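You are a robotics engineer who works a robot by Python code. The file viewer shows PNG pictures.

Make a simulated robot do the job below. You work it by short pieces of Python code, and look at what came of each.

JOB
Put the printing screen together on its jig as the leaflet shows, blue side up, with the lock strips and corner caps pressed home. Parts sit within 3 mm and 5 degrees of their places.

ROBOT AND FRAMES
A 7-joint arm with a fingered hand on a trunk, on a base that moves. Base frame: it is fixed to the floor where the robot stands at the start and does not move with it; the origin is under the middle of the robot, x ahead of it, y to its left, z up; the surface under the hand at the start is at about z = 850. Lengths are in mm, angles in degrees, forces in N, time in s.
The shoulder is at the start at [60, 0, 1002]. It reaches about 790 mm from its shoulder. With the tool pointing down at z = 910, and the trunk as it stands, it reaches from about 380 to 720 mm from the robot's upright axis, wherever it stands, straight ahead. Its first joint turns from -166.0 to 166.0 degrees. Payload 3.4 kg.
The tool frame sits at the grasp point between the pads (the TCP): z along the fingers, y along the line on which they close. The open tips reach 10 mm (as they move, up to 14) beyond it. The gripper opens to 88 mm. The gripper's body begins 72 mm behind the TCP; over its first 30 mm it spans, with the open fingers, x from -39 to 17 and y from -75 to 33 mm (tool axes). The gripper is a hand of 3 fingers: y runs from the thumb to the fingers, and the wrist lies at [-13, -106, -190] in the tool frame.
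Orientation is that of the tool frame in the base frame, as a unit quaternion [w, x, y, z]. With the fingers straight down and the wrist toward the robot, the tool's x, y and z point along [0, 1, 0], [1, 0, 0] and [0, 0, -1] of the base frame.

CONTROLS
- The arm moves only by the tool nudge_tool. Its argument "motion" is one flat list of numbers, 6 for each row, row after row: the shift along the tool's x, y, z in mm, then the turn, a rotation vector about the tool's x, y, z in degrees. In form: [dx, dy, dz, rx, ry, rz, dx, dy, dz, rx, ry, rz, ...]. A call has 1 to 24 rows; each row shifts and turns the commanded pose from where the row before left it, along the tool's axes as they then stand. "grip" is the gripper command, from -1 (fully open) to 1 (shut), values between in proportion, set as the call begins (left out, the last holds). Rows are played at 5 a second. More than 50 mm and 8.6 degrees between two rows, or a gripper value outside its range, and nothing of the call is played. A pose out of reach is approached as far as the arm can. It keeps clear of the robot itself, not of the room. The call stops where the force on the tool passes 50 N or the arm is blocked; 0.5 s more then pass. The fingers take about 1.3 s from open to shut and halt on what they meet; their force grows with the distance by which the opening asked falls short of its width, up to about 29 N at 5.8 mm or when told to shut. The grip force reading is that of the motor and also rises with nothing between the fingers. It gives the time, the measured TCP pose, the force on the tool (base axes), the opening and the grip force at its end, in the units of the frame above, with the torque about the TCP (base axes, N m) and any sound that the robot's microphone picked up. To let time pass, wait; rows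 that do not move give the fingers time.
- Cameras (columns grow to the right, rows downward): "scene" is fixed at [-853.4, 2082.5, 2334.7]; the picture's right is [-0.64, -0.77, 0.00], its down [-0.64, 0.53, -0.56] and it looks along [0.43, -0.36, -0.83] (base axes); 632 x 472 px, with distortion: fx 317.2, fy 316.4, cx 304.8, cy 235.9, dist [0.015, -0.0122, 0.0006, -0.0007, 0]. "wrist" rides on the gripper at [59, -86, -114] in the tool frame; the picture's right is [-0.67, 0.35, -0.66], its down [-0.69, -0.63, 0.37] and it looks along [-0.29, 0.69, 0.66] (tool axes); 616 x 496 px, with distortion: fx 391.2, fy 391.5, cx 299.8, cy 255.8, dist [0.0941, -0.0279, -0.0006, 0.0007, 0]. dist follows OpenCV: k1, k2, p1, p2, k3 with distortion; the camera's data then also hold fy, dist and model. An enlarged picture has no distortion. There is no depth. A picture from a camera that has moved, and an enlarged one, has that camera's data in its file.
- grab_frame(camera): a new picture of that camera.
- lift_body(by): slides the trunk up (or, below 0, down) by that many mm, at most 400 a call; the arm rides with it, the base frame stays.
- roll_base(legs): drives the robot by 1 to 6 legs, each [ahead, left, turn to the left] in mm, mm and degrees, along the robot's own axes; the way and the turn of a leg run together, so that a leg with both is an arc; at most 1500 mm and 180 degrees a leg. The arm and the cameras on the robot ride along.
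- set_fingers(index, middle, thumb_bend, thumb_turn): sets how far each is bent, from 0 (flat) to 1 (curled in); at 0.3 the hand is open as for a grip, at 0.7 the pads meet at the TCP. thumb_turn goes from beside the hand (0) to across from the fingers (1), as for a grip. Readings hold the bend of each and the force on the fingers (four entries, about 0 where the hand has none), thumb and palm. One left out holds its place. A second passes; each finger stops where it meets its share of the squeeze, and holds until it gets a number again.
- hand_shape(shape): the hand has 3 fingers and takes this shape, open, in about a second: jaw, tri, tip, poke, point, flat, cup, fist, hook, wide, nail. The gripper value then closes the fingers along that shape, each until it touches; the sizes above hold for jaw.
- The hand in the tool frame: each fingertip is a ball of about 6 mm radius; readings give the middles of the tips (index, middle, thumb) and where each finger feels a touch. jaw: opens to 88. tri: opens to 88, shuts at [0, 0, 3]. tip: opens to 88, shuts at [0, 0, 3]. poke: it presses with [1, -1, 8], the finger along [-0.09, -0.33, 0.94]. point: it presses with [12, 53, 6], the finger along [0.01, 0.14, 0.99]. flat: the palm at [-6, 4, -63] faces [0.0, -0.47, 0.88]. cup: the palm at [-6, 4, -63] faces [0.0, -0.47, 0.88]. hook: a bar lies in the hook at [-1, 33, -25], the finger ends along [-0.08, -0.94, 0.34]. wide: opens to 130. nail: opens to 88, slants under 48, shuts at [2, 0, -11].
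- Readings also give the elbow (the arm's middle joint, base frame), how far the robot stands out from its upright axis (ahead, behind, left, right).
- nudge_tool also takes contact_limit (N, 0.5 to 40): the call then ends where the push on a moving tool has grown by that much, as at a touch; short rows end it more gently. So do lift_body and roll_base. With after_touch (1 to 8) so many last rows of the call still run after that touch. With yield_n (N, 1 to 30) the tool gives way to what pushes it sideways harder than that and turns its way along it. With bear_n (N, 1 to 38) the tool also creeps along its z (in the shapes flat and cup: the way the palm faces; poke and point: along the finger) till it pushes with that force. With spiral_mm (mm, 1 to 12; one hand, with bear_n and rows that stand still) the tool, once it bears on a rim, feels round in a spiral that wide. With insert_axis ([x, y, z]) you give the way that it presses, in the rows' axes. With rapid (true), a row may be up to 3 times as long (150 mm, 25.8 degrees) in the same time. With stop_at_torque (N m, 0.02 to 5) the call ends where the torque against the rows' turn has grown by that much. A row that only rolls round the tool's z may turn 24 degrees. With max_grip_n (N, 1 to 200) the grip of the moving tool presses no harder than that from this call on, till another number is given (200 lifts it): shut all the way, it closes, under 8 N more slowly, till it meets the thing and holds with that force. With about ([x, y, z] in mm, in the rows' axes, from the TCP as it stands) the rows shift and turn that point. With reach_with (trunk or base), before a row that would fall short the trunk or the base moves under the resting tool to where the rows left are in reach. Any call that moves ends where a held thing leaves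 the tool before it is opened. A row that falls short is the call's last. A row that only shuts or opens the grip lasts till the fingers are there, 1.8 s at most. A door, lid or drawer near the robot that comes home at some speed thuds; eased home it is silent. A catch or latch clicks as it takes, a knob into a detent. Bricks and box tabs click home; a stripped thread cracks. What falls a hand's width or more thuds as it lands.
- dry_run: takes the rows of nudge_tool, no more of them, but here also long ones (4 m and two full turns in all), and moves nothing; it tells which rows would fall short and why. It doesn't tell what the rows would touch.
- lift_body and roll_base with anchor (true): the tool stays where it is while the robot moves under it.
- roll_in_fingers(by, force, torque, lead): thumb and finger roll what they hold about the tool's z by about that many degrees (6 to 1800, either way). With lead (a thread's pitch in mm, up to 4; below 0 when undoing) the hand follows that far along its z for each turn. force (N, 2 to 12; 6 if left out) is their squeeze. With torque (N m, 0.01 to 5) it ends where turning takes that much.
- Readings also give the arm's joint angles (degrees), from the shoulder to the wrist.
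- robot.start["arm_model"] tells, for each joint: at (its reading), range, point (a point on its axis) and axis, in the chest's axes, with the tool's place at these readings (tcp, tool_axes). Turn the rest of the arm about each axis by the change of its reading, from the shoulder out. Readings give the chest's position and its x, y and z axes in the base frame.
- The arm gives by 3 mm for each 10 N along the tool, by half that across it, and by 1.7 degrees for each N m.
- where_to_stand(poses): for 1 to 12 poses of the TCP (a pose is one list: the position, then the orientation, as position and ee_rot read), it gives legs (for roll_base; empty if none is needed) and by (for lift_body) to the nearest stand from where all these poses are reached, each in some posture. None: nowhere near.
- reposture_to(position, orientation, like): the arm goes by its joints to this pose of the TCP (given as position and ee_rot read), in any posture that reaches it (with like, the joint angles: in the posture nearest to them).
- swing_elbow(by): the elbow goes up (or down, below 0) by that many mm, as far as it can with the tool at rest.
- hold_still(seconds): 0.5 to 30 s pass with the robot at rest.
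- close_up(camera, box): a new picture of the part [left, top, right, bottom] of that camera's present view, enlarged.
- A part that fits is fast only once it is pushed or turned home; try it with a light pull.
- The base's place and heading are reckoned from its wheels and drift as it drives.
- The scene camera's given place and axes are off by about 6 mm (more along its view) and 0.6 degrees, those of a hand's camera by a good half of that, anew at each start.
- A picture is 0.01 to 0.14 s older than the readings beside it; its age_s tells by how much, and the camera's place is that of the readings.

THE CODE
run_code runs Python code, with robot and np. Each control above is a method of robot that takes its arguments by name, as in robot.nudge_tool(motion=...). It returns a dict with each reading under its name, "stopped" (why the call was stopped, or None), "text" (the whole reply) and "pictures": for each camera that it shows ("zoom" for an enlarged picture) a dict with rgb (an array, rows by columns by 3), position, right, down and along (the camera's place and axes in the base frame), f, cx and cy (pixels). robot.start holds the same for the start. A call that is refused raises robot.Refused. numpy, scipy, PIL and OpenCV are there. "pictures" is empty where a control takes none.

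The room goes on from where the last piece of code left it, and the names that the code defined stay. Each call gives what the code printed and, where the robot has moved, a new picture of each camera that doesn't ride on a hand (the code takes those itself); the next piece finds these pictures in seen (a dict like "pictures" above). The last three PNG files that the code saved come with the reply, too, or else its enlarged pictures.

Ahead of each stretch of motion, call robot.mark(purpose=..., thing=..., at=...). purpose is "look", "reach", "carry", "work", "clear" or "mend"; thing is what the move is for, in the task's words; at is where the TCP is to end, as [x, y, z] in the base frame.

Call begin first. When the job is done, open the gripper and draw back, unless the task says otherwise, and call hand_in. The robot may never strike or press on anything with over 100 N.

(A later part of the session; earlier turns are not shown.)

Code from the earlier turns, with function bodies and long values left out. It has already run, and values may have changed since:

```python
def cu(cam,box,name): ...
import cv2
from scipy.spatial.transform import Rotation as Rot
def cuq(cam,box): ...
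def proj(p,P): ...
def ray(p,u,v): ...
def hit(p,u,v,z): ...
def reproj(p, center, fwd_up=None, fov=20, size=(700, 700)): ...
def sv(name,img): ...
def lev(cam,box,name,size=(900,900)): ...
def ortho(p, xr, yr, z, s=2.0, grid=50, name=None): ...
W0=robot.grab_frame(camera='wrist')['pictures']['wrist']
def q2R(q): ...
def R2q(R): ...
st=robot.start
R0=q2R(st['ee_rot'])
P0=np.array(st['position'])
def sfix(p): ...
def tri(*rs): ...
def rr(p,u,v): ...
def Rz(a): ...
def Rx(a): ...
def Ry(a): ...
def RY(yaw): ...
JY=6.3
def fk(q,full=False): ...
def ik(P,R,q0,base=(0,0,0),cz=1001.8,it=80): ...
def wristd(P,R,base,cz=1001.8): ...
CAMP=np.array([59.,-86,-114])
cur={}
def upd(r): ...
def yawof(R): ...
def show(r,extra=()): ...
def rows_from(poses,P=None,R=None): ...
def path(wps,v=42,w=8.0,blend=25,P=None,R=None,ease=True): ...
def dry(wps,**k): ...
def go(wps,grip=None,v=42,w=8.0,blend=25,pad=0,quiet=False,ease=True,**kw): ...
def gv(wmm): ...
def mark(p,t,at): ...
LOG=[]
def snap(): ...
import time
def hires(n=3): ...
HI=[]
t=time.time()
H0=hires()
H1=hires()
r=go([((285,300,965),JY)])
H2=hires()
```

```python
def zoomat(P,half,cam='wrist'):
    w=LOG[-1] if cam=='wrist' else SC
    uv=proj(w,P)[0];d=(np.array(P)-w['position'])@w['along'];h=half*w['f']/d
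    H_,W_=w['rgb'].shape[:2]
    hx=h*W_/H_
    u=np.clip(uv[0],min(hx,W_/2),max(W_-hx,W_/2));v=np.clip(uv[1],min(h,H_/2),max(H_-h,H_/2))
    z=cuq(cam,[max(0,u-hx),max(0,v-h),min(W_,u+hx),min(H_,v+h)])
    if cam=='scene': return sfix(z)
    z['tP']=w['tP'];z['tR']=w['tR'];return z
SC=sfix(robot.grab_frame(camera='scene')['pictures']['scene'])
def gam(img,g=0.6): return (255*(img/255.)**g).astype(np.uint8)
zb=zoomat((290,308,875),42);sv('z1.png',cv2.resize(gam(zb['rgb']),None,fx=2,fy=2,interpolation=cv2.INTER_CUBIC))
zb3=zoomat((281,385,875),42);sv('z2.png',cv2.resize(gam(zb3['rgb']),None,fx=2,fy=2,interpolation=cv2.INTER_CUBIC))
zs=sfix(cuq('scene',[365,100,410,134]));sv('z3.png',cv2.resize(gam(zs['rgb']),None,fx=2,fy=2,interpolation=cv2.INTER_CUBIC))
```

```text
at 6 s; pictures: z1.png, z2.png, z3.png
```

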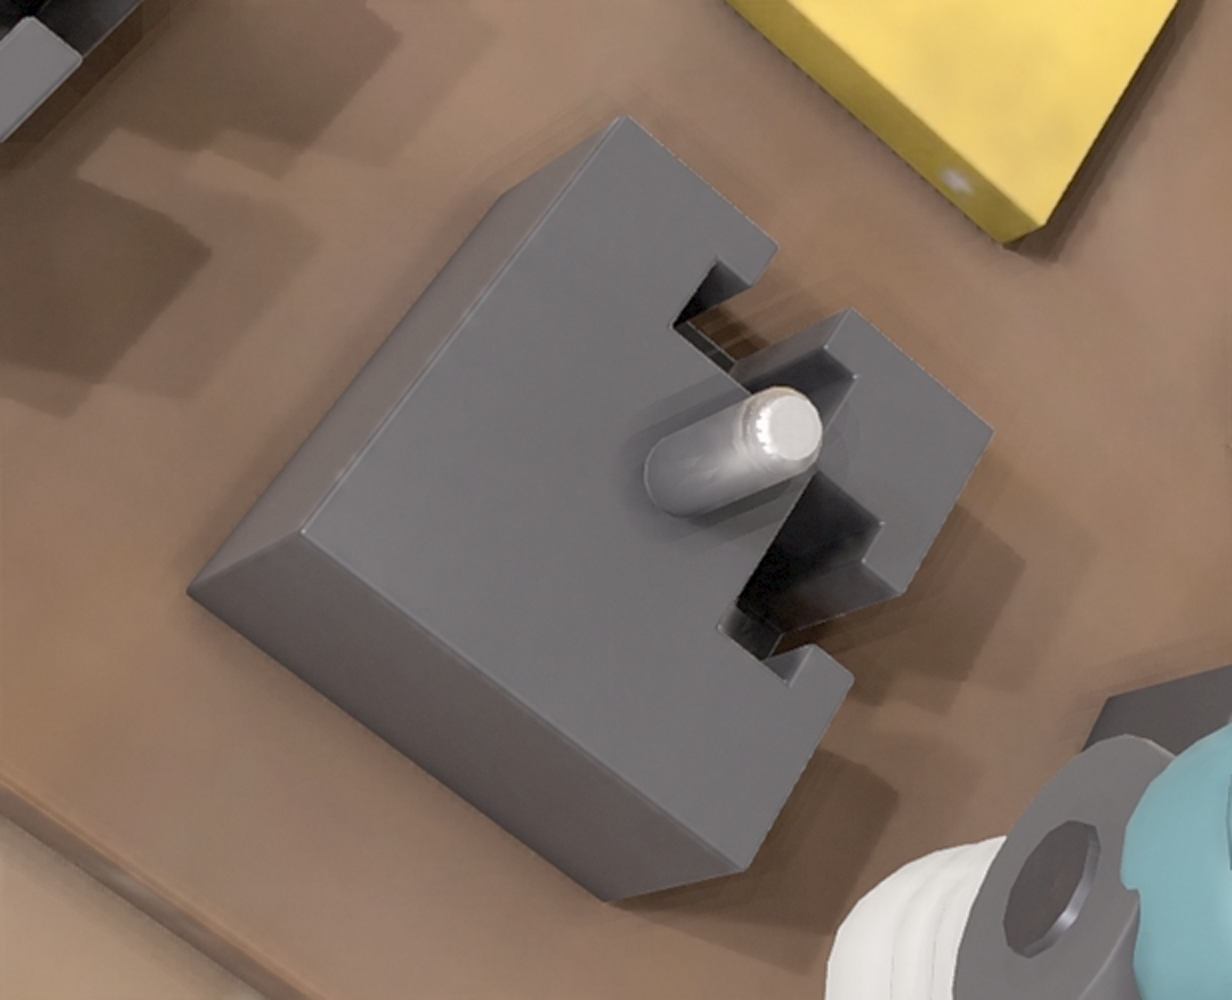

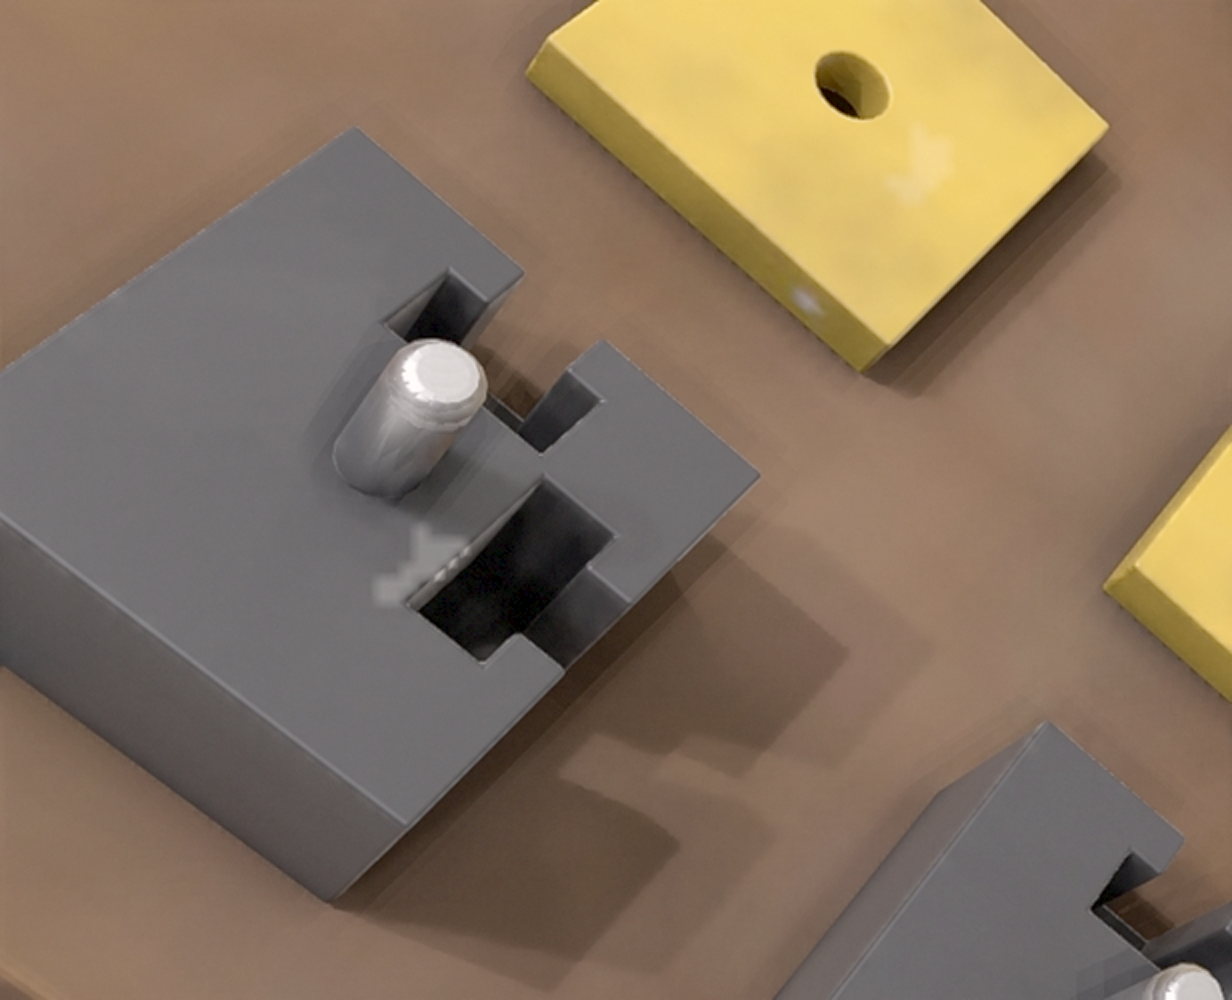

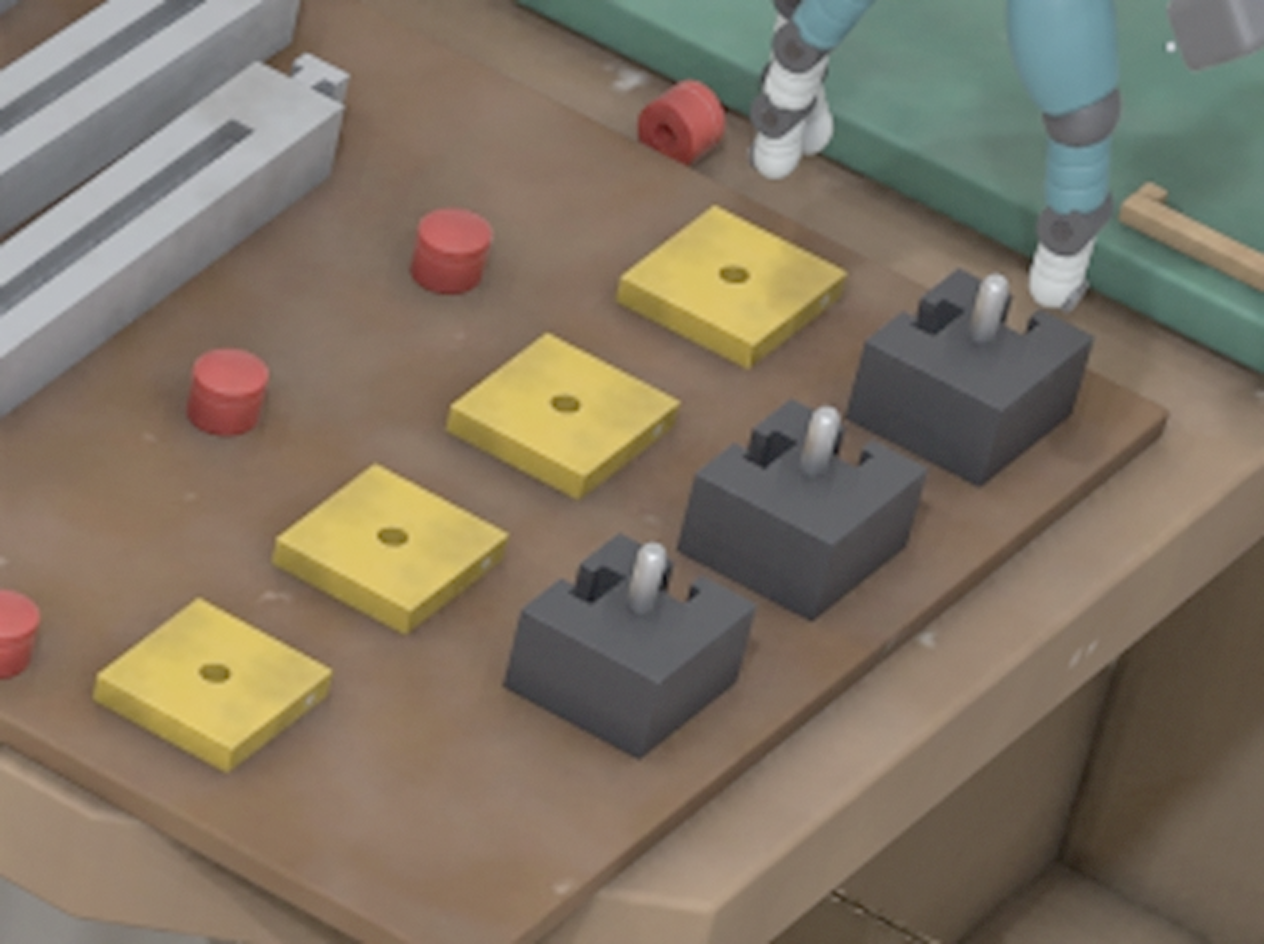

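```python
def r2(p,u,v,k=2): return rr(p,(u+.5)/k-.5,(v+.5)/k-.5)
def h2(p,u,v,z,k=2): return hit(p,(u+.5)/k-.5,(v+.5)/k-.5,z)
for n,a_,b_ in[('FL',(625,115),(697,468)),('NL',(302,532),(819,534)),('NR',(745,870),(927,470)),('NLb',(187,593),(811,617)),('pin top',(787,426),(826,414))]:
    print(n,tri(r2(zb,*a_),r2(zs,*b_)))
print('plate',tri(r2(zb3,853,86),r2(zs,392,537)),tri(r2(zb3,888,347),r2(zs,509,540)),tri(r2(zb3,865,372),r2(zs,505,553)))
for z in(882,885,888):
    c=np.array([h2(zb,*x,z) for x in[(625,115),(994,430),(745,870),(302,532)]])
    print(z,c.mean(0),np.linalg.norm(c-np.roll(c,1,0),axis=1),np.degrees(np.arctan2(*(c[0]-c[3]+c[1]-c[2])[[1,0]])))
    # bottom
    o,d=r2(zb,187,593);t=((c[3]-o)[:2]@d[:2])/(d[:2]@d[:2]);print('  bottom',o+t*d)
    o,d=r2(zb,606,902);t=((c[2]-o)[:2]@d[:2])/(d[:2]@d[:2]);print('  bottom',o+t*d)
    o,d=r2(zb,787,426);t=((c.mean(0)-o)[:2]@d[:2])/(d[:2]@d[:2]);print('  pin top',o+t*d)
ortho(dict(zb,rgb=gam(zb['rgb'])),[250,330],[265,345],885,s=10,grid=10,name='z1.png')
```

```text
FL (array([309.49, 331.15, 886.87]), [0.61, 0.61])
NL (array([269.07, 326.58, 886.29]), [2.21, 2.21])
NR (array([272.2 , 283.15, 885.29]), [0.05, 0.05])
NLb (array([267.07, 326.13, 862.98]), [0.46, 0.46])
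pin top (array([290.95, 307.46, 902.9 ]), [0.18, 0.18])
plate (array([356.49, 392.48, 868.26]), [0.36, 0.36]) (array([337.08, 368.44, 867.5 ]), [0.13, 0.13]) (array([336.9 , 368.26, 862.83]), [0.56, 0.56])
882 [292.67 306.31 882.  ] [43.55 43.61 43.71 43.7 ] 6.892491314591718
  bottom [268.49 325.35 857.59]
  bottom [273.52 281.98 857.97]
  pin top [292.78 306.55 899.3 ]
885 [291.13 306.99 885.  ] [42.89 42.95 43.05 43.04] 6.892491314591714
  bottom [267.31 325.75 860.96]
  bottom [272.27 283.03 861.34]
  pin top [291.24 307.23 902.03]
888 [289.59 307.68 888.  ] [42.23 42.29 42.38 42.38] 6.892491314591738
  bottom [266.14 326.14 864.33]
  bottom [271.02 284.08 864.7 ]
  pin top [289.69 307.91 904.77]
at 6 s; pictures: z1.png
```

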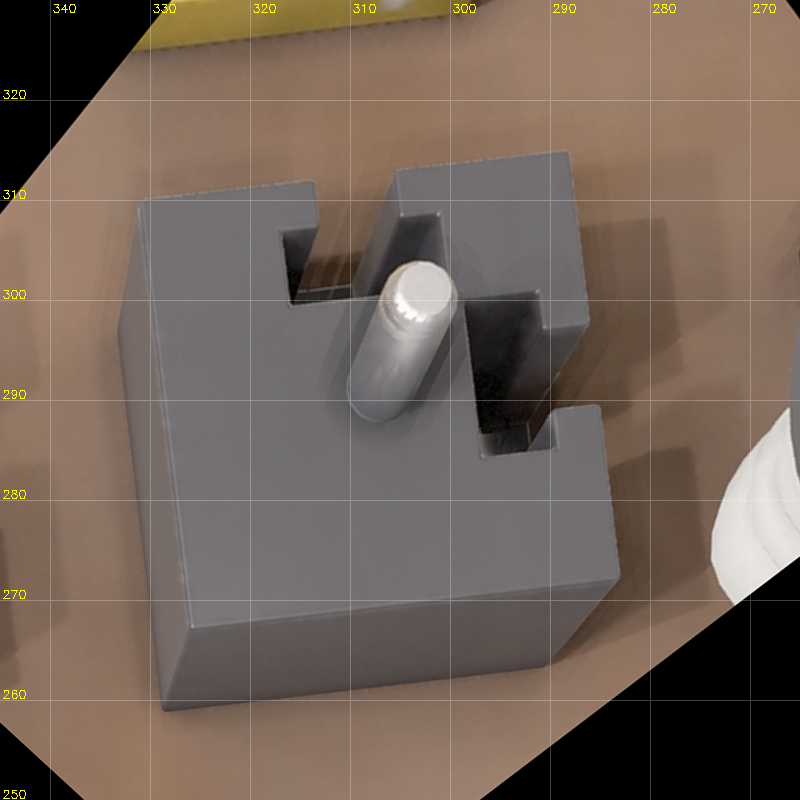

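```python
print(cur['r']['fingertips'])
c=np.array([291.3,306.9,886]);yb=6.9
tgt=c+RY(yb)@[2,0,0]
mark('reach','corner block',tgt)
r=go([(tgt+[0,0,30],yb),(tgt,yb)],grip=gv(62),v=25,blend=12)
print(tgt,r['fingertips'])
H3=hires();sv('z1.png',cv2.resize(H3['rgb'],None,fx=0.66,fy=0.66,interpolation=cv2.INTER_AREA))
zc=zoomat((291,307,878),36);sv('z2.png',cv2.resize(gam(zc['rgb']),None,fx=2,fy=2,interpolation=cv2.INTER_CUBIC))
```

```text
[[4.7, 41.5, 3.0], [-9.4, 40.9, 3.0], [0.3, -42.5, 3.5]]
t 7.4 P [291.4, 306.4, 887.3] yaw 6.65 tilt [-0.18  0.31] F [-0.2, 0.0, -0.3] T [-0.01, 0.0, 0.02] w 60.4 gf 0.0 stop: None
   | joints allow a turn about the tool's z of: [160.0, -30.0]
[291.06 308.89 886.  ] [[5.4, 36.6, 2.9], [-8.4, 36.8, 3.4], [-0.3, -37.8, 1.7]]
at 7 s; pictures: scene, z1.png, z2.png
```

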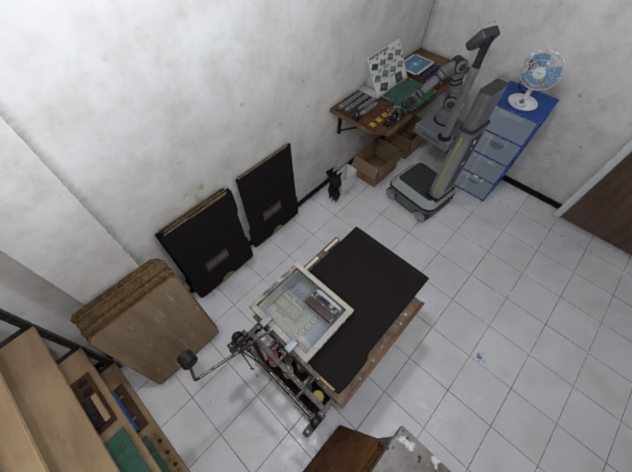

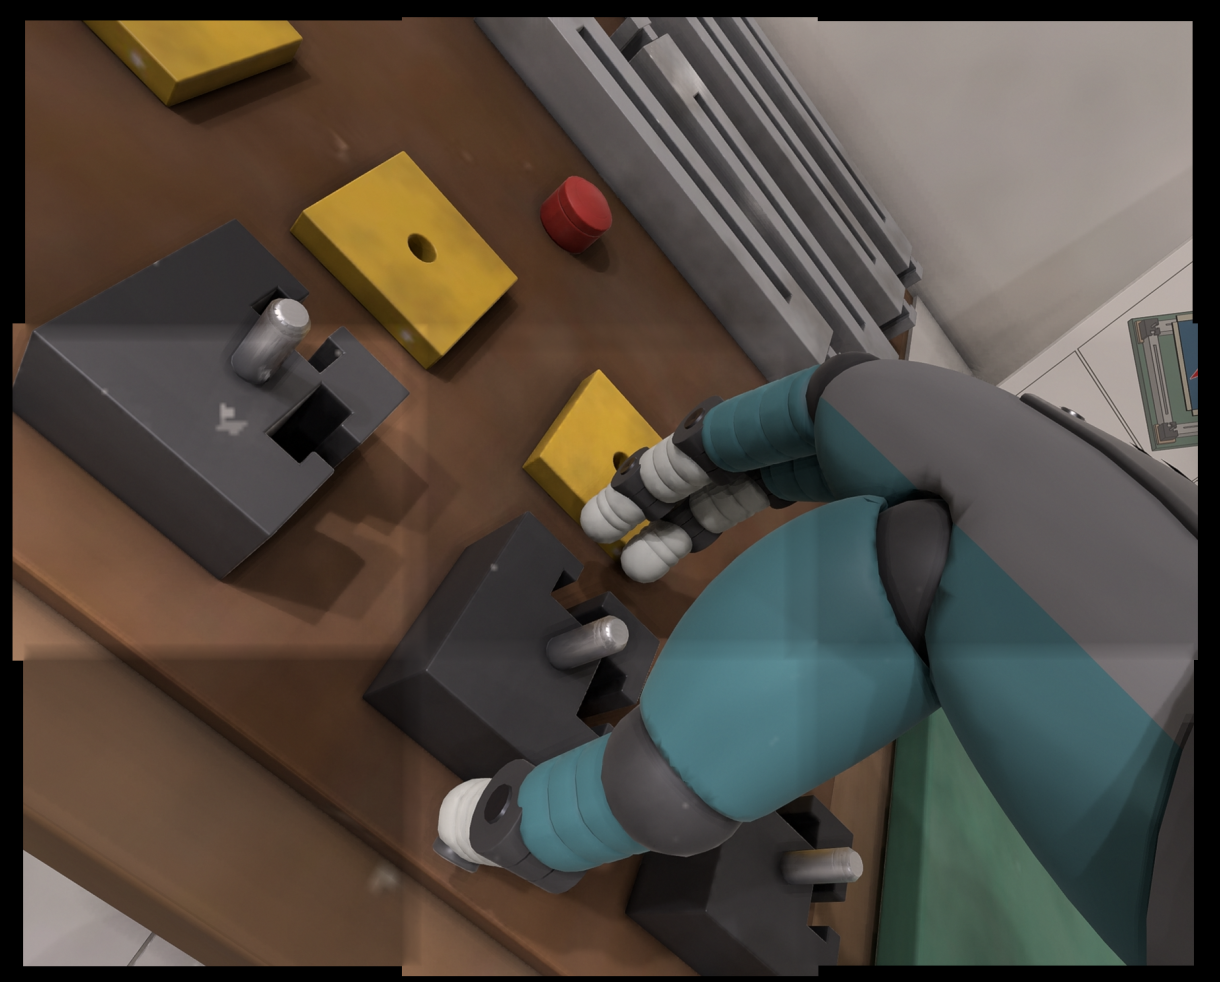

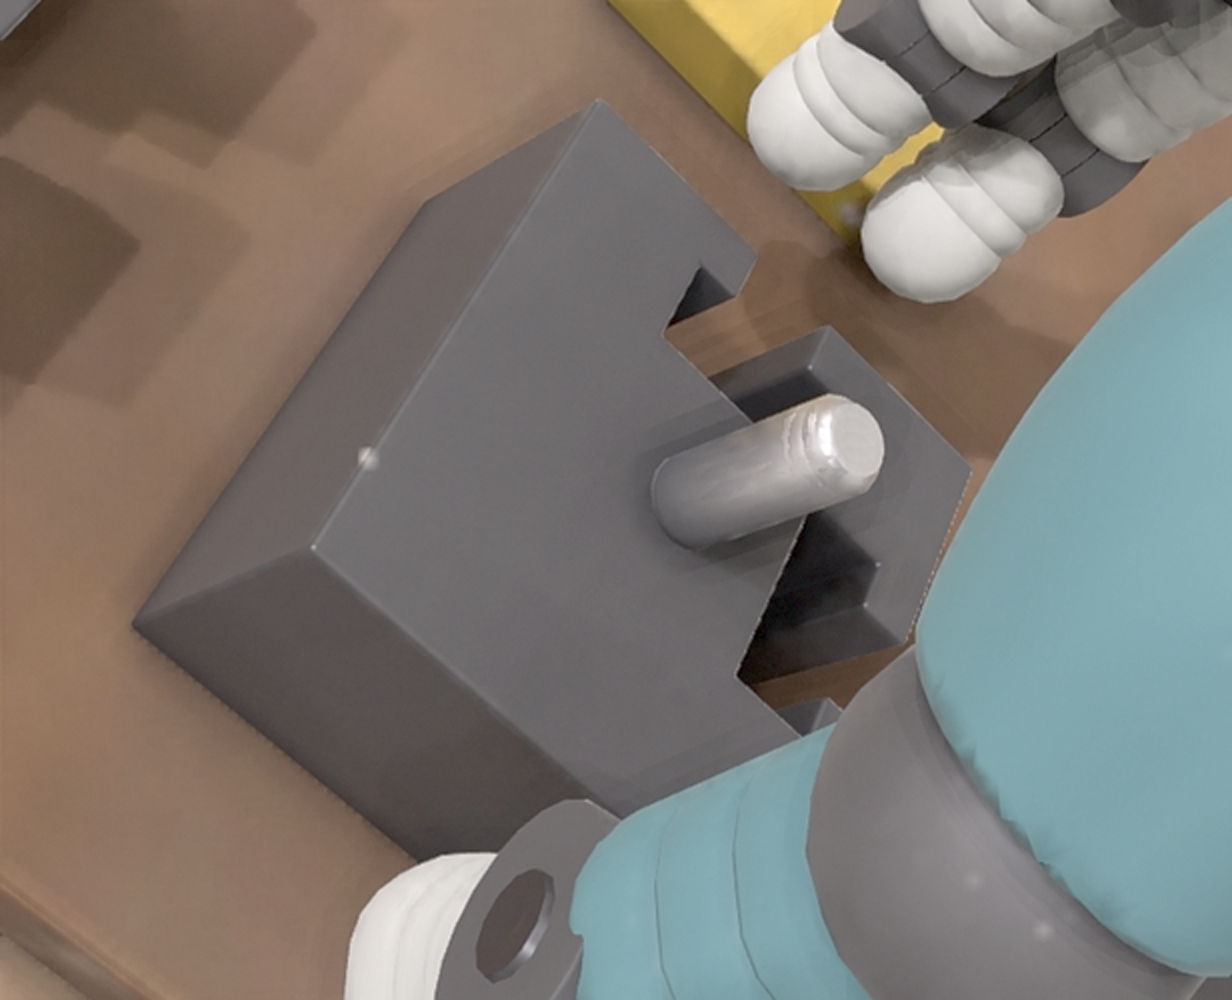

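```python
for n,a_,b_ in[('FL',(625,115),(599,98)),('NL',(302,532),(314,547)),('FR',(994,430),(972,470)),('NLb',(187,593),(132,624)),('pin top',(787,426),(852,438))]:
    print(n,tri(r2(zb,*a_),r2(zc,*b_)))
k=0.66
for n,a_,b_ in[('plate hole',(300,371),(421,247)),('plate c',(386,385),(518,278)),('plate c2',(289,292),(404,151)),('B3 FL',(135,386),(236,220)),('B3 FR',(269,502),(409,394)),('B3 NRb',(130,643),(222,580)),('groove',(458,158),(582,26))]:
    print(n,tri(r2(H2,*a_,k=k),r2(H3,*b_,k=k)))
for z in(880,882,885,888):
    c=np.array([h2(zc,*x,z) for x in[(599,98),(972,470),(314,547)]])
    print(z,(c[1]+c[2])/2,np.linalg.norm(c[0]-c[1]),np.linalg.norm(c[0]-c[2]),np.degrees(np.arctan2(*(c[0]-c[2])[[1,0]])))
print(H3['position'],cur['P']+cur['R']@CAMP)
for h in HI: print(h['tR'].T@(h['position']-h['tP']),h['tR'].T@h['along'],h['tR'].T@h['right'])
```

```text
FL (array([309.59, 330.09, 885.01]), [0.86, 0.86])
NL (array([265.06, 325.75, 889.56]), [0.8, 0.8])
FR (array([313.71, 287.95, 886.13]), [0.87, 0.87])
NLb (array([264.54, 325.94, 867.59]), [0.74, 0.74])
pin top (array([289.59, 307.09, 904.06]), [0.81, 0.81])
plate hole (array([358.47, 392.26, 865.36]), [0.89, 0.89])
plate c (array([381.76, 372.63, 866.27]), [0.93, 0.93])
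plate c2 (array([377.58, 416.12, 865.37]), [0.92, 0.92])
B3 FL (array([303.72, 407.64, 880.69]), [0.97, 0.97])
B3 FR (array([306.44, 363.6 , 883.53]), [1.03, 1.03])
B3 NRb (array([264.68, 358.29, 858.7 ]), [0.96, 0.96])
groove (array([488.52, 430.81, 877.41]), [0.82, 0.82])
880 [294.64 303.19 880.  ] 44.7530728837024 44.201946572470774 7.269531185618292
882 [293.07 304.03 882.  ] 44.01639678685135 43.474342513664624 7.269531185618274
885 [290.72 305.29 885.  ] 42.91138264157477 42.382936425455476 7.269531185618349
888 [288.37 306.55 888.  ] 41.80636849629814 41.29153033724631 7.2695311856182725
[ 199.4  354.3 1001.5] [ 199.77  355.41 1001.65]
[  58.06  -85.56 -114.2 ] [-0.28  0.7   0.66] [-0.67  0.35 -0.66]
[  58.76  -87.38 -114.01] [-0.29  0.7   0.66] [-0.67  0.35 -0.66]
[  59.11  -86.15 -114.4 ] [-0.29  0.69  0.66] [-0.67  0.35 -0.66]
[  57.94  -86.5  -113.84] [-0.29  0.69  0.66] [-0.67  0.35 -0.66]
at 7 s; pictures: none, as the robot has not moved
```

```python
def rel(d,dyaw=0,rot=None,**kw):
    R=Rz(dyaw)@cur['R'] if rot is None else Rot.from_rotvec(rot,degrees=True).as_matrix()@cur['R']
    return go([(cur['P']+np.array(d,float),R)],**kw)
def shut(n=15,g=1.0,**kw):
    r=upd(robot.nudge_tool(motion=[0.0]*6,grip=g,max_grip_n=n,**kw));show(r,('finger forces','fingertips'));return r
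r=rel([1,0.7,-9.5],dyaw=0.4)
r=shut(16)
H4=hires()
zd=zoomat(cur['P'],36);sv('z2.png',cv2.resize(gam(zd['rgb']),None,fx=2,fy=2,interpolation=cv2.INTER_CUBIC))
```

```text
t 8.1 P [291.3, 306.0, 876.7] yaw 7.22 tilt [-0.26  0.23] F [-0.2, -0.4, 0.2] T [0.01, 0.0, -0.03] w 60.4 gf 0.0 stop: None
   | joints allow a turn about the tool's z of: [160.0, -30.0]
t 9.6 P [291.3, 305.9, 876.4] yaw 7.22 tilt [-0.26  0.23] F [-0.1, -0.5, 0.0] T [-0.03, 0.03, -0.03] w 38.7 gf 15.9 stop: None
   | mean force: [0.01, 0.07, 0.12]
   | finger forces: [8.7, 4.8, 0.1, 0.0, 13.4, 0.0]
   | fingertips: [[5.1, 24.0, 3.2], [-8.9, 24.4, 3.2], [-0.7, -26.1, 2.3]]
   | touch: [[5.1, 20.8, 3.0], [-8.6, 20.9, 3.8], [0.1, -23.1, 2.5]]
   | joints allow a turn about the tool's z of: [160.0, -30.0]
at 10 s; pictures: scene, z2.png
```

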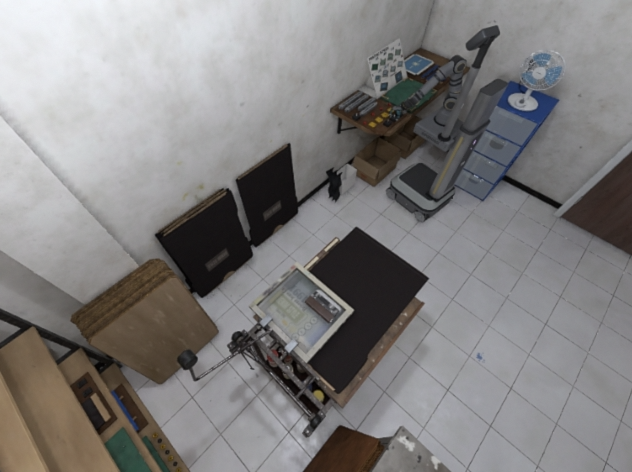

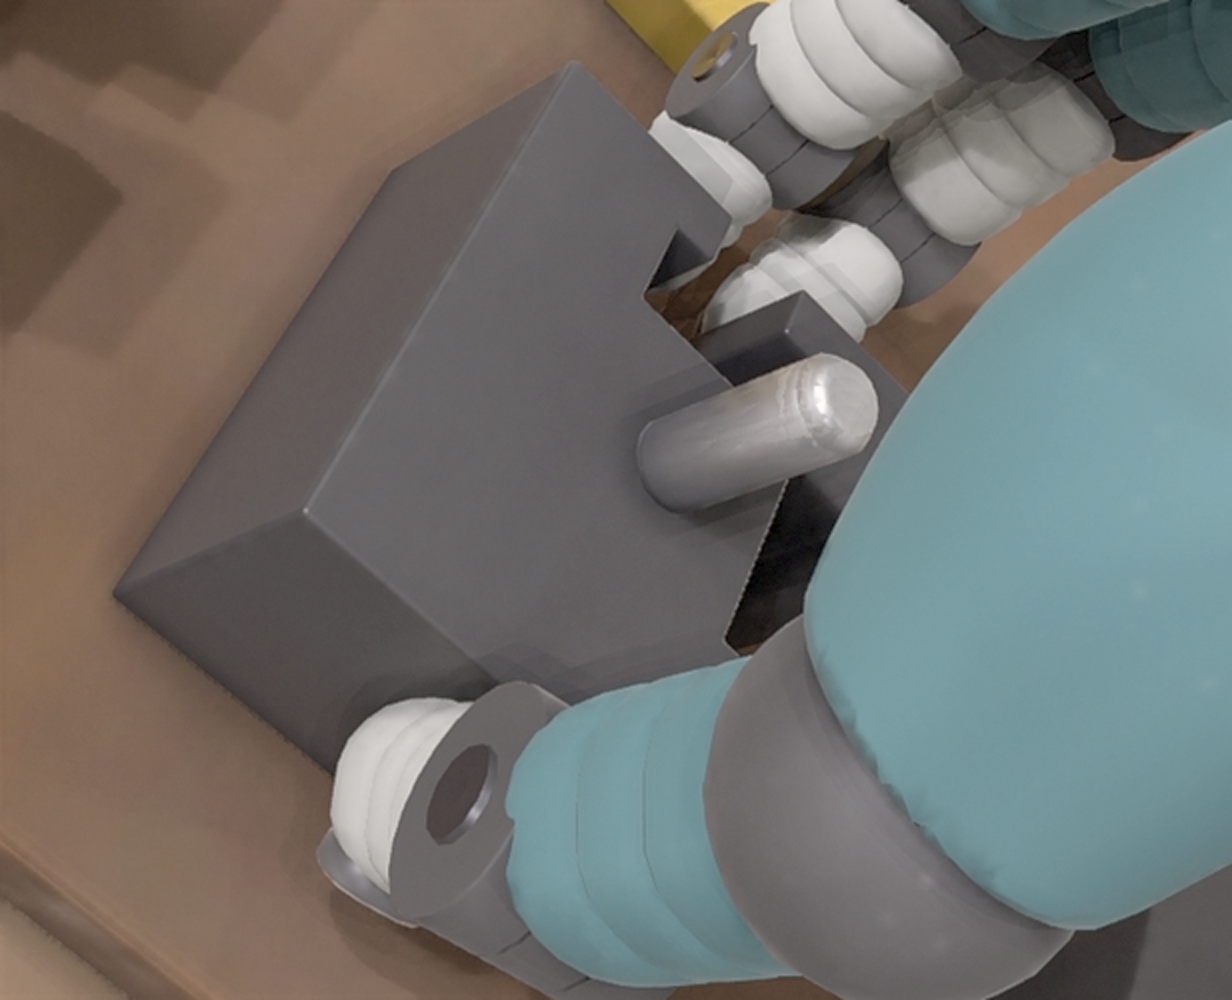

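```python
def G(p,g=0.6): return dict(p,rgb=gam(p['rgb'],g))
a=ortho(G(H1),[475,560],[90,175],874,s=7,grid=10);b=ortho(G(H0),[515,600],[-205,-120],874,s=7,grid=10)
sv('z1.png',np.hstack([a,b]))
a=ortho(G(H1),[260,345],[55,140],874,s=7,grid=10);b=ortho(G(H2),[260,345],[55,140],874,s=7,grid=10)
sv('z2.png',np.hstack([a,b]))
# feature matches on the leaflet between the first two views
def match(A,B,ratio=0.7):
    sift=cv2.SIFT_create()
    ka,da=sift.detectAndCompute(cv2.cvtColor(A['rgb'],cv2.COLOR_RGB2GRAY),None);kb,db=sift.detectAndCompute(cv2.cvtColor(B['rgb'],cv2.COLOR_RGB2GRAY),None)
    out=[]
    for m,n in cv2.BFMatcher().knnMatch(da,db,k=2):
        if m.distance<ratio*n.distance:
            a=np.array(ka[m.queryIdx].pt);b=np.array(kb[m.trainIdx].pt)
            if np.linalg.norm(a-b)<40:continue
            X,e=tri(rr(A,*a),rr(B,*b))
            if e[0]<4 and 840<X[2]<1150 and 200<X[0]<850: out.append((a,b,X,e[0]))
    return out
M01=match(H0,H1);print(len(M01),np.percentile([m[3] for m in M01],[10,50,90]))
X=np.array([m[2] for m in M01]);print(X.min(0),X.max(0))
print([m[2] for m in M01 if m[2][0]<560])
```

```text
340 [0.08 0.17 0.29]
[ 445.34 -151.23  863.3 ] [ 736.64  181.09 1127.43]
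[array([535.18, 111.76, 869.67]), array([525.85, -57.74, 867.01]), array([ 445.34, -151.23,  866.53]), array([ 445.34, -151.23,  866.53]), array([ 487.27,   21.38, 1127.43])]
at 10 s; pictures: z1.png, z2.png
```

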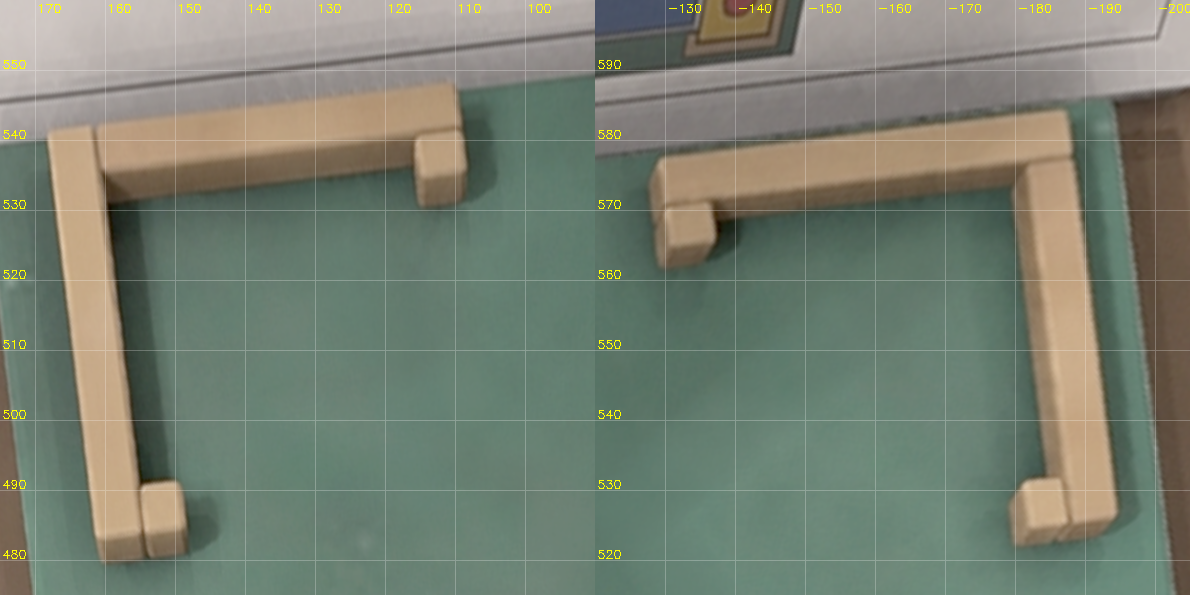

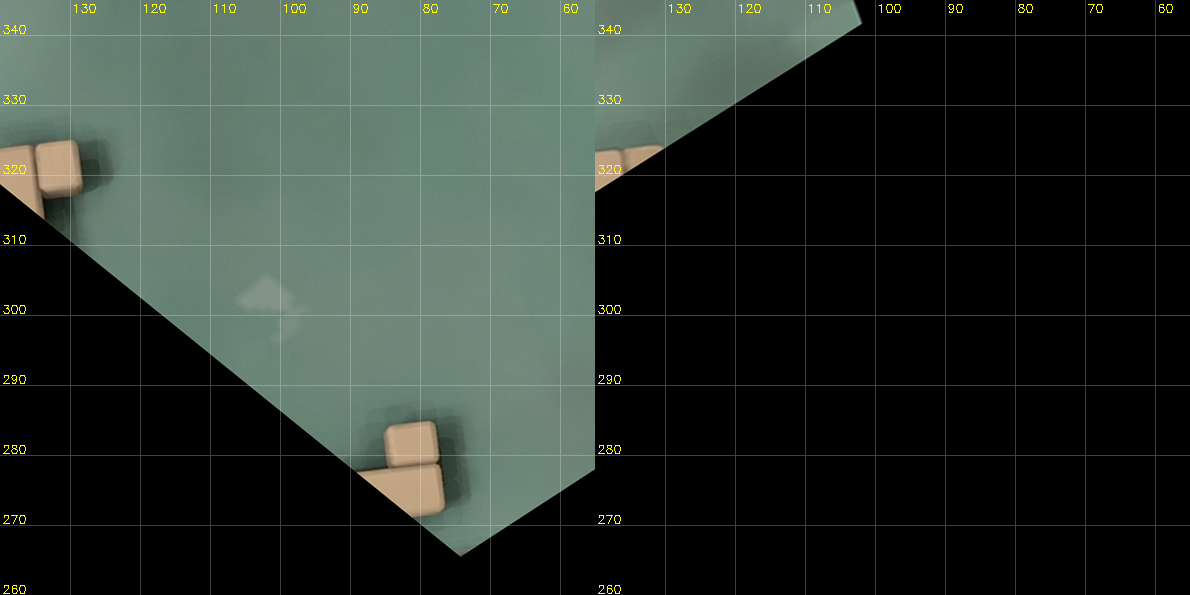

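```python
from scipy.optimize import least_squares
from scipy.ndimage import map_coordinates,gaussian_filter
def box_edges(lo,hi,which='tvb'):
    x0,y0,z0=lo;x1,y1,z1=hi;c=[(x0,y0),(x1,y0),(x1,y1),(x0,y1)];E=[]
    for i in range(4):
        a,b=c[i],c[(i+1)%4]
        if 't' in which:E.append([(*a,z1),(*b,z1)])
        if 'b' in which:E.append([(*a,z0),(*b,z0)])
        if 'v' in which:E.append([(*a,z0),(*a,z1)])
    return E
def poly_edges(c,z): return [[(*c[i],z),(*c[(i+1)%len(c)],z)] for i in range(len(c))]
D=dict(bs=21.8,bh=24.2,so=4.25,sl=4.5,sw=8.1,sd=12.0,pr=3.45,ph=17.3, ns=22.6,nw=6.5,nh=6.5,nc=6.0,ja=146.5,jb=108.0, ps=22.,pt=7.,hr=3.9)
def m_block(D):
    s,h,o,l,w,d=D['bs'],D['bh'],D['so'],D['sl'],D['sw'],D['sd']
    c=[(-s,s),(s,s),(s,o),(s-l,o),(s-l,w),(s-d,w),(s-d,-w),(s-l,-w),(s-l,-o),(s,-o),(s,-s),(o,-s),(o,-s+l),(w,-s+l),(w,-s+d),(-w,-s+d),(-w,-s+l),(-o,-s+l),(-o,-s),(-s,-s)]
    E=poly_edges(c,0)+box_edges((-s,-s,-h),(s,s,0),'vb')
    B=[((-s,-s,-h),(s,s,0)),((-3,-3,0),(3,3,D['ph']+1))]
    return np.array(E,float),np.array(B,float)
def m_nests(D):
    s,w,h,cw=D['ns'],D['nw'],D['nh'],D['nc'];E=[];B=[]
    for sx in(1,-1):
        for sy in(1,-1):
            T=lambda p:(sx*(D['jb']+p[0]),sy*(D['ja']+p[1]),p[2])
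            c=[(s+w,s+w),(s+w,-s-w),(s-cw,-s-w),(s-cw,-s),(s,-s),(s,s),(-s,s),(-s,s-cw),(-s-w,s-cw),(-s-w,s+w)]
            for e in poly_edges(c,h)+poly_edges(c,0): E.append([T(e[0]),T(e[1])])
            for lo,hi in[((s,-s-w,0),(s+w,s+w,h)),((-s-w,s,0),(s+w,s+w,h)),((s-cw,-s-w,0),(s,-s,h)),((-s-w,s-cw,0),(-s,s,h))]:
                a,b=np.array(T(lo)),np.array(T(hi));B.append((np.minimum(a,b),np.maximum(a,b)))
    return np.array(E,float),np.array(B,float)
def circ(r,z,n=16,c=(0,0)): return poly_edges([(c[0]+r*np.cos(a),c[1]+r*np.sin(a)) for a in np.arange(n)*2*np.pi/n],z)
def m_plate(D):
    s,t=D['ps'],D['pt']
    return np.array(box_edges((-s,-s,-t),(s,s,0))+circ(D['hr'],0,12),float),np.array([((-s,-s,-t),(s,s,0))],float)
def poseRT(p): # x,y,z,yaw,rx,ry
    return Rot.from_rotvec([p[4],p[5],0],degrees=True).as_matrix()@Rz(p[3]),np.array(p[:3],float)
def occluded(o,X,objs):
    occ=np.zeros(len(X),bool)
    for (R,t,B) in objs:
        ol=R.T@(o-t);Xl=(X-t)@R;d=Xl-ol;d[np.abs(d)<1e-9]=1e-9
        for lo,hi in B:
            t0=(lo+0.25-ol)/d;t1=(hi-0.25-ol)/d
            tn=np.minimum(t0,t1).max(1);tf=np.maximum(t0,t1).min(1)
            occ|=(tn<tf)&(tn<1)&(tf>0)
    return occ
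def handmask(v):
    if 'mask' in v:return v['mask']
    img=v['rgb'];m=np.zeros(img.shape[:2],np.uint8)
    if 'tP' in v:
        tips=np.array(v.get('tips',cur['r']['fingertips']),float)
        O=v['position']-v['tR']@CAMP
        ti,tm,tt=tips
        chains=[[(ti,7),(ti+[1,7,-14],9),((8,ti[1]*0.35+27,-38),10),((11,20,-72),13)],[(tm,7),(tm+[0,7,-14],9),((-11,tm[1]*0.35+27,-38),10),((-12,20,-72),13)],
                [(tt,8),(tt+[1,-5,-15],11),((0,tt[1]*0.35-29,-42),12),((-2,tt[1]*0.15-33,-62),15),((-4,-38,-88),16)],[((0,15,-76),17),((-5,-30,-100),22)],[((-8,-40,-100),22),((-12,-70,-135),25)]]
        for ch in chains:
            for (a,ra),(b,rb) in zip(ch[:-1],ch[1:]):
                for s in np.linspace(0,1,12):
                    X=O+v['tR']@(np.array(a)*(1-s)+np.array(b)*s);d=(X-v['position'])@v['along']
                    if d>10:
                        uv=proj(v,X)[0];cv2.circle(m,(int(uv[0]),int(uv[1])),int((ra*(1-s)+rb*s)*v['f']/d*1.03),1,-1)
    blk=(img.max(2)<3).astype(np.uint8);blk=cv2.morphologyEx(blk,cv2.MORPH_OPEN,np.ones((9,9),np.uint8))
    m|=cv2.dilate(blk,np.ones((13,13),np.uint8))
    v['mask']=m;return m
def camfix(v,mount,dv):
    # mount: camera-frame shift and turn; dv: world shift and turn about the TCP
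    C=np.stack([v['right'],v['down'],v['along']],1);pos=v['position']
    if 'tP' in v:
        pos=pos+C@mount[:3];C=C@Rot.from_rotvec(mount[3:],degrees=True).as_matrix();o=v['tP']
    else:o=np.array([430,0,880.])
    Rv=Rot.from_rotvec(dv[3:],degrees=True).as_matrix()
    pos=o+Rv@(pos-o)+dv[:3];C=Rv@C
    q=dict(v);q.update(position=pos,right=C[:,0],down=C[:,1],along=C[:,2]);return q
def feat(v):
    if 'fimg' not in v:
        f=np.sqrt(v['rgb'].astype(np.float32)/255.)*255
        v['fimg']=np.stack([gaussian_filter(f[...,i],0.8) for i in range(3)])
    return v['fimg']
def detect(v,cam,E,R,t,occ,win,step=1.5,thr=1.5):
    ids=[];ts=[]
    for i,e in enumerate(E):
        L=np.linalg.norm(e[1]-e[0]);mg=min(1.0,L*0.3);n=int(min(60,max(1,(L-2*mg)/step)))
        s=(mg+(np.arange(n)+.5)/n*(L-2*mg))/L;ids+=[i]*n;ts+=list(s)
    ids=np.array(ids);ts=np.array(ts)
    X=(E[ids,0]+ts[:,None]*(E[ids,1]-E[ids,0]))@R.T+t;dX=(E[ids,1]-E[ids,0])@R.T;dX/=np.linalg.norm(dX,axis=1)[:,None]
    dep=(X-cam['position'])@cam['along']
    uv=proj(cam,X);tg=proj(cam,X+0.1*dX)-uv;tg/=np.linalg.norm(tg,axis=1)[:,None]+1e-12;nr=np.c_[-tg[:,1],tg[:,0]]
    H_,W_=v['rgb'].shape[:2];m=handmask(v)
    ok=(dep>20)&(uv[:,0]>6)&(uv[:,0]<W_-7)&(uv[:,1]>6)&(uv[:,1]<H_-7)
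    ok[ok]&=m[uv[ok,1].astype(int),uv[ok,0].astype(int)]==0
    ok[ok]&=~occluded(cam['position'],X[ok],occ)
    ids,ts,uv,tg,nr,dep=[a[ok] for a in(ids,ts,uv,tg,nr,dep)]
    if len(ids)==0:return None
    wpx=np.maximum(win*cam['f']/dep,2.0);K=int(np.ceil(wpx.max()))+2
    o=np.arange(-K,K+0.01,0.5);F=feat(v);prof=0
    for a in(-2,-1,0,1,2):
        pp=uv[:,None,:]+o[None,:,None]*nr[:,None,:]+a*tg[:,None,:]
        prof=prof+np.stack([map_coordinates(F[c],[pp[...,1],pp[...,0]],order=1,mode='nearest') for c in range(3)],-1)/5
    g=np.linalg.norm(prof[:,4:]-prof[:,:-4],axis=2)/2/np.sqrt(3);oo=o[2:-2]
    pk=(g[:,1:-1]>=g[:,:-2])&(g[:,1:-1]>g[:,2:])&(np.abs(oo[1:-1])[None]<=wpx[:,None])
    sc=np.where(pk,g[:,1:-1]*np.exp(-0.5*(oo[1:-1][None]/wpx[:,None])**2*1.5),0);j=sc.argmax(1)+1;I=np.arange(len(j))
    good=(sc.max(1)>0)&(g[I,j]>thr)
    a,b,c=g[I,j-1],g[I,j],g[I,j+1];off=oo[j]+0.5*0.5*(a-c)/(a-2*b+c-1e-9)
    meas=uv+off[:,None]*nr
    if good.sum()==0:return None
    return dict(ids=ids[good],ts=ts[good],m=meas[good],n=nr[good],sc=(dep/cam['f'])[good])
class Prob:
    def __init__(s): s.val={};s.sig={};s.pri={};s.views={};s.objs={};s.see=[];s.extra=[]
    def par(s,k,v,sig):
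        v=np.atleast_1d(np.array(v,float));s.val[k]=v.copy();s.pri[k]=v.copy();s.sig[k]=np.broadcast_to(np.array(sig,float),v.shape).copy()
    def dims(s,free,sig=1.0):
        for k in free:s.par('D.'+k,D[k],sig)
    def view(s,k,imgs,sig=(1,1,0.7,.2,.2,.2)):
        s.views[k]=imgs if isinstance(imgs,list) else [imgs];s.par('V.'+k,np.zeros(6),sig)
    def obj(s,k,model,pose,sig=(10,10,3,5,0,0),views=None,parent=None):
        s.objs[k]=(model,views,parent);s.par('O.'+k,list(pose)+[0]*(6-len(pose)),sig)
    def getD(s,val): return {k:(val['D.'+k][0] if 'D.'+k in val else D[k]) for k in D}
    def RT(s,k,val,Dv):
        R,t=poseRT(val['O.'+k]);p=s.objs[k][2]
        if p is not None:
            Rp,tp=p(s,val,Dv);R,t=Rp@R,Rp@t+tp
        return R,t
    def cam(s,k,v,val): return camfix(v,val.get('mount',MOUNT),val['V.'+k])
    def observe(s,win,thr=1.5):
        s.obs=[];Dv=s.getD(s.val)
        for k,imgs in s.views.items():
            here=[o for o in s.objs if s.objs[o][1] is None or k in s.objs[o][1]]
            mod={o:s.objs[o][0](Dv) for o in here};rt={o:s.RT(o,s.val,Dv) for o in here}
            occ=[(*rt[o],mod[o][1]) for o in here]
            for i,v in enumerate(imgs):
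                cam=s.cam(k,v,s.val)
                for o in here:
                    if len(mod[o][0])==0:continue
                    d=detect(v,cam,mod[o][0],*rt[o],occ,win,thr=thr)
                    if d is not None:s.obs.append((k,i,o,d))
    def res(s,val,split=False):
        Dv=s.getD(val);mod={};rt={};cams={};out=[]
        for k,i,o,d in s.obs:
            f=s.objs[o][0]
            if f not in mod:mod[f]=f(Dv)[0]
            if o not in rt:rt[o]=s.RT(o,val,Dv)
            if (k,i) not in cams:cams[k,i]=s.cam(k,s.views[k][i],val)
            E=mod[f];X=(E[d['ids'],0]+d['ts'][:,None]*(E[d['ids'],1]-E[d['ids'],0]))@rt[o][0].T+rt[o][1]
            out.append(((proj(cams[k,i],X)-d['m'])*d['n']).sum(1)*d['sc'])
        return out if split else np.concatenate(out)
    def solve(s,wins=(2,1,0.6),thr=1.5,noise=0.5):
        keys=[(k,j) for k in s.val for j in range(len(s.val[k])) if s.sig[k][j]>0]
        pri=np.array([s.pri[k][j] for k,j in keys]);sg=np.array([s.sig[k][j] for k,j in keys])
        def un(x):
            val={k:v.copy() for k,v in s.val.items()}
            for (k,j),a in zip(keys,x):val[k][j]=a
            return val
        def ex(val): return np.concatenate([f(s,val) for f in s.extra]) if s.extra else np.zeros(0)
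        for win in wins:
            s.observe(win,thr);x=np.array([s.val[k][j] for k,j in keys]);c=max(0.12,win*0.25)
            f=lambda x:(lambda val:np.r_[s.res(val),ex(val)])(un(x))
            ne=len(ex(s.val))
            for it in range(2):
                r0=f(x);J=np.stack([(f(x+1e-3*np.eye(len(x))[i])-r0)/1e-3 for i in range(len(x))],1);dx=np.zeros(len(x))
                for k in range(15):
                    r=r0+J@dx;w=1/(1+(r/c)**2)/noise**2
                    if ne:w[-ne:]=1
                    Hh=J.T@(J*w[:,None])+np.diag(1/sg**2)
                    dx=-np.linalg.solve(Hh,J.T@(w*r0)+(x-pri)/sg**2)
                x=x+dx
            s.val=un(x)
        s.sd=dict(zip(keys,np.sqrt(np.diag(np.linalg.inv(Hh)))));return s
    def report(s,only=None):
        for k in s.val:
            if (s.sig[k]>0).any() and (only is None or k.startswith(only)):print(k,s.val[k],'+-',np.array([s.sd.get((k,j),0) for j in range(len(s.val[k]))]))
        print(' '.join('%s/%s:%d,%.2f'%(k,o,len(r),np.median(np.abs(r))) for (k,i,o,d),r in zip(s.obs,s.res(s.val,True))))
    def draw(s,k,i=0,scale=1,crop=None,g=0.65):
        v=s.views[k][i];cam=s.cam(k,v,s.val);Dv=s.getD(s.val)
        img=gam(v['rgb'],g);x0=y0=0
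        if crop is not None:
            P,half=crop;uv=proj(cam,P)[0];h=int(half*cam['f']/((np.array(P)-cam['position'])@cam['along']))
            x0,y0=max(0,int(uv[0]-h)),max(0,int(uv[1]-h));img=img[y0:int(uv[1]+h),x0:int(uv[0]+h)];scale=scale*400/h
        img=cv2.resize(img,None,fx=scale,fy=scale,interpolation=cv2.INTER_CUBIC if scale>1 else cv2.INTER_AREA)
        here=[o for o in s.objs if s.objs[o][1] is None or k in s.objs[o][1]]
        occ=[(*s.RT(o,s.val,Dv),s.objs[o][0](Dv)[1]) for o in here]
        for o,(R,t,B) in zip(here,occ):
            for e in s.objs[o][0](Dv)[0]:
                n=max(2,int(np.linalg.norm(e[1]-e[0])/1.0));X=(e[0]+np.linspace(0,1,n)[:,None]*(e[1]-e[0]))@R.T+t
                X=X[((X-cam['position'])@cam['along']>20)]
                if len(X)==0:continue
                X=X[~occluded(cam['position'],X,occ)]
                for u in (proj(cam,X)-[x0,y0]+.5)*scale-.5:
                    if 0<=u[0]<img.shape[1] and 0<=u[1]<img.shape[0]:cv2.circle(img,(int(u[0]*8),int(u[1]*8)),7,(255,0,255),-1,cv2.LINE_AA,3)
        return img
MOUNT=np.zeros(6)
H0['tips']=st['fingertips'];H1['tips']=H2['tips']=[[4.7,41.5,3.0],[-9.4,40.9,3.0],[0.3,-42.5,3.5]];H3['tips']=[[5.4,36.6,2.9],[-8.4,36.8,3.4],[-0.3,-37.8,1.7]];H4['tips']=cur['r']['fingertips']
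ims=[]
for h in(H0,H3,H4):
    im=h['rgb'].copy();cs,_=cv2.findContours(handmask(h),cv2.RETR_LIST,cv2.CHAIN_APPROX_NONE);cv2.drawContours(im,cs,-1,(255,0,0),3);ims.append(cv2.resize(im,None,fx=.3,fy=.3,interpolation=cv2.INTER_AREA))
sv('z1.png',np.hstack(ims))
for n,pts_ in[('B3',[(135,386),(269,502),(130,610)])]:
    c=np.array([h2(H2,*x,882.7,k=0.66) for x in pts_]);print(n,(c[0]+c[2])/2,np.degrees(np.arctan2(*(c[1]-c[2])[[1,0]])))
ortho(G(H2),[230,470],[180,520],866,s=3.5,grid=20,name='z2.png')
```

```text
B3 [282.06 386.07 882.7 ] 0.6120825588569201
at 10 s; pictures: z1.png, z2.png
```

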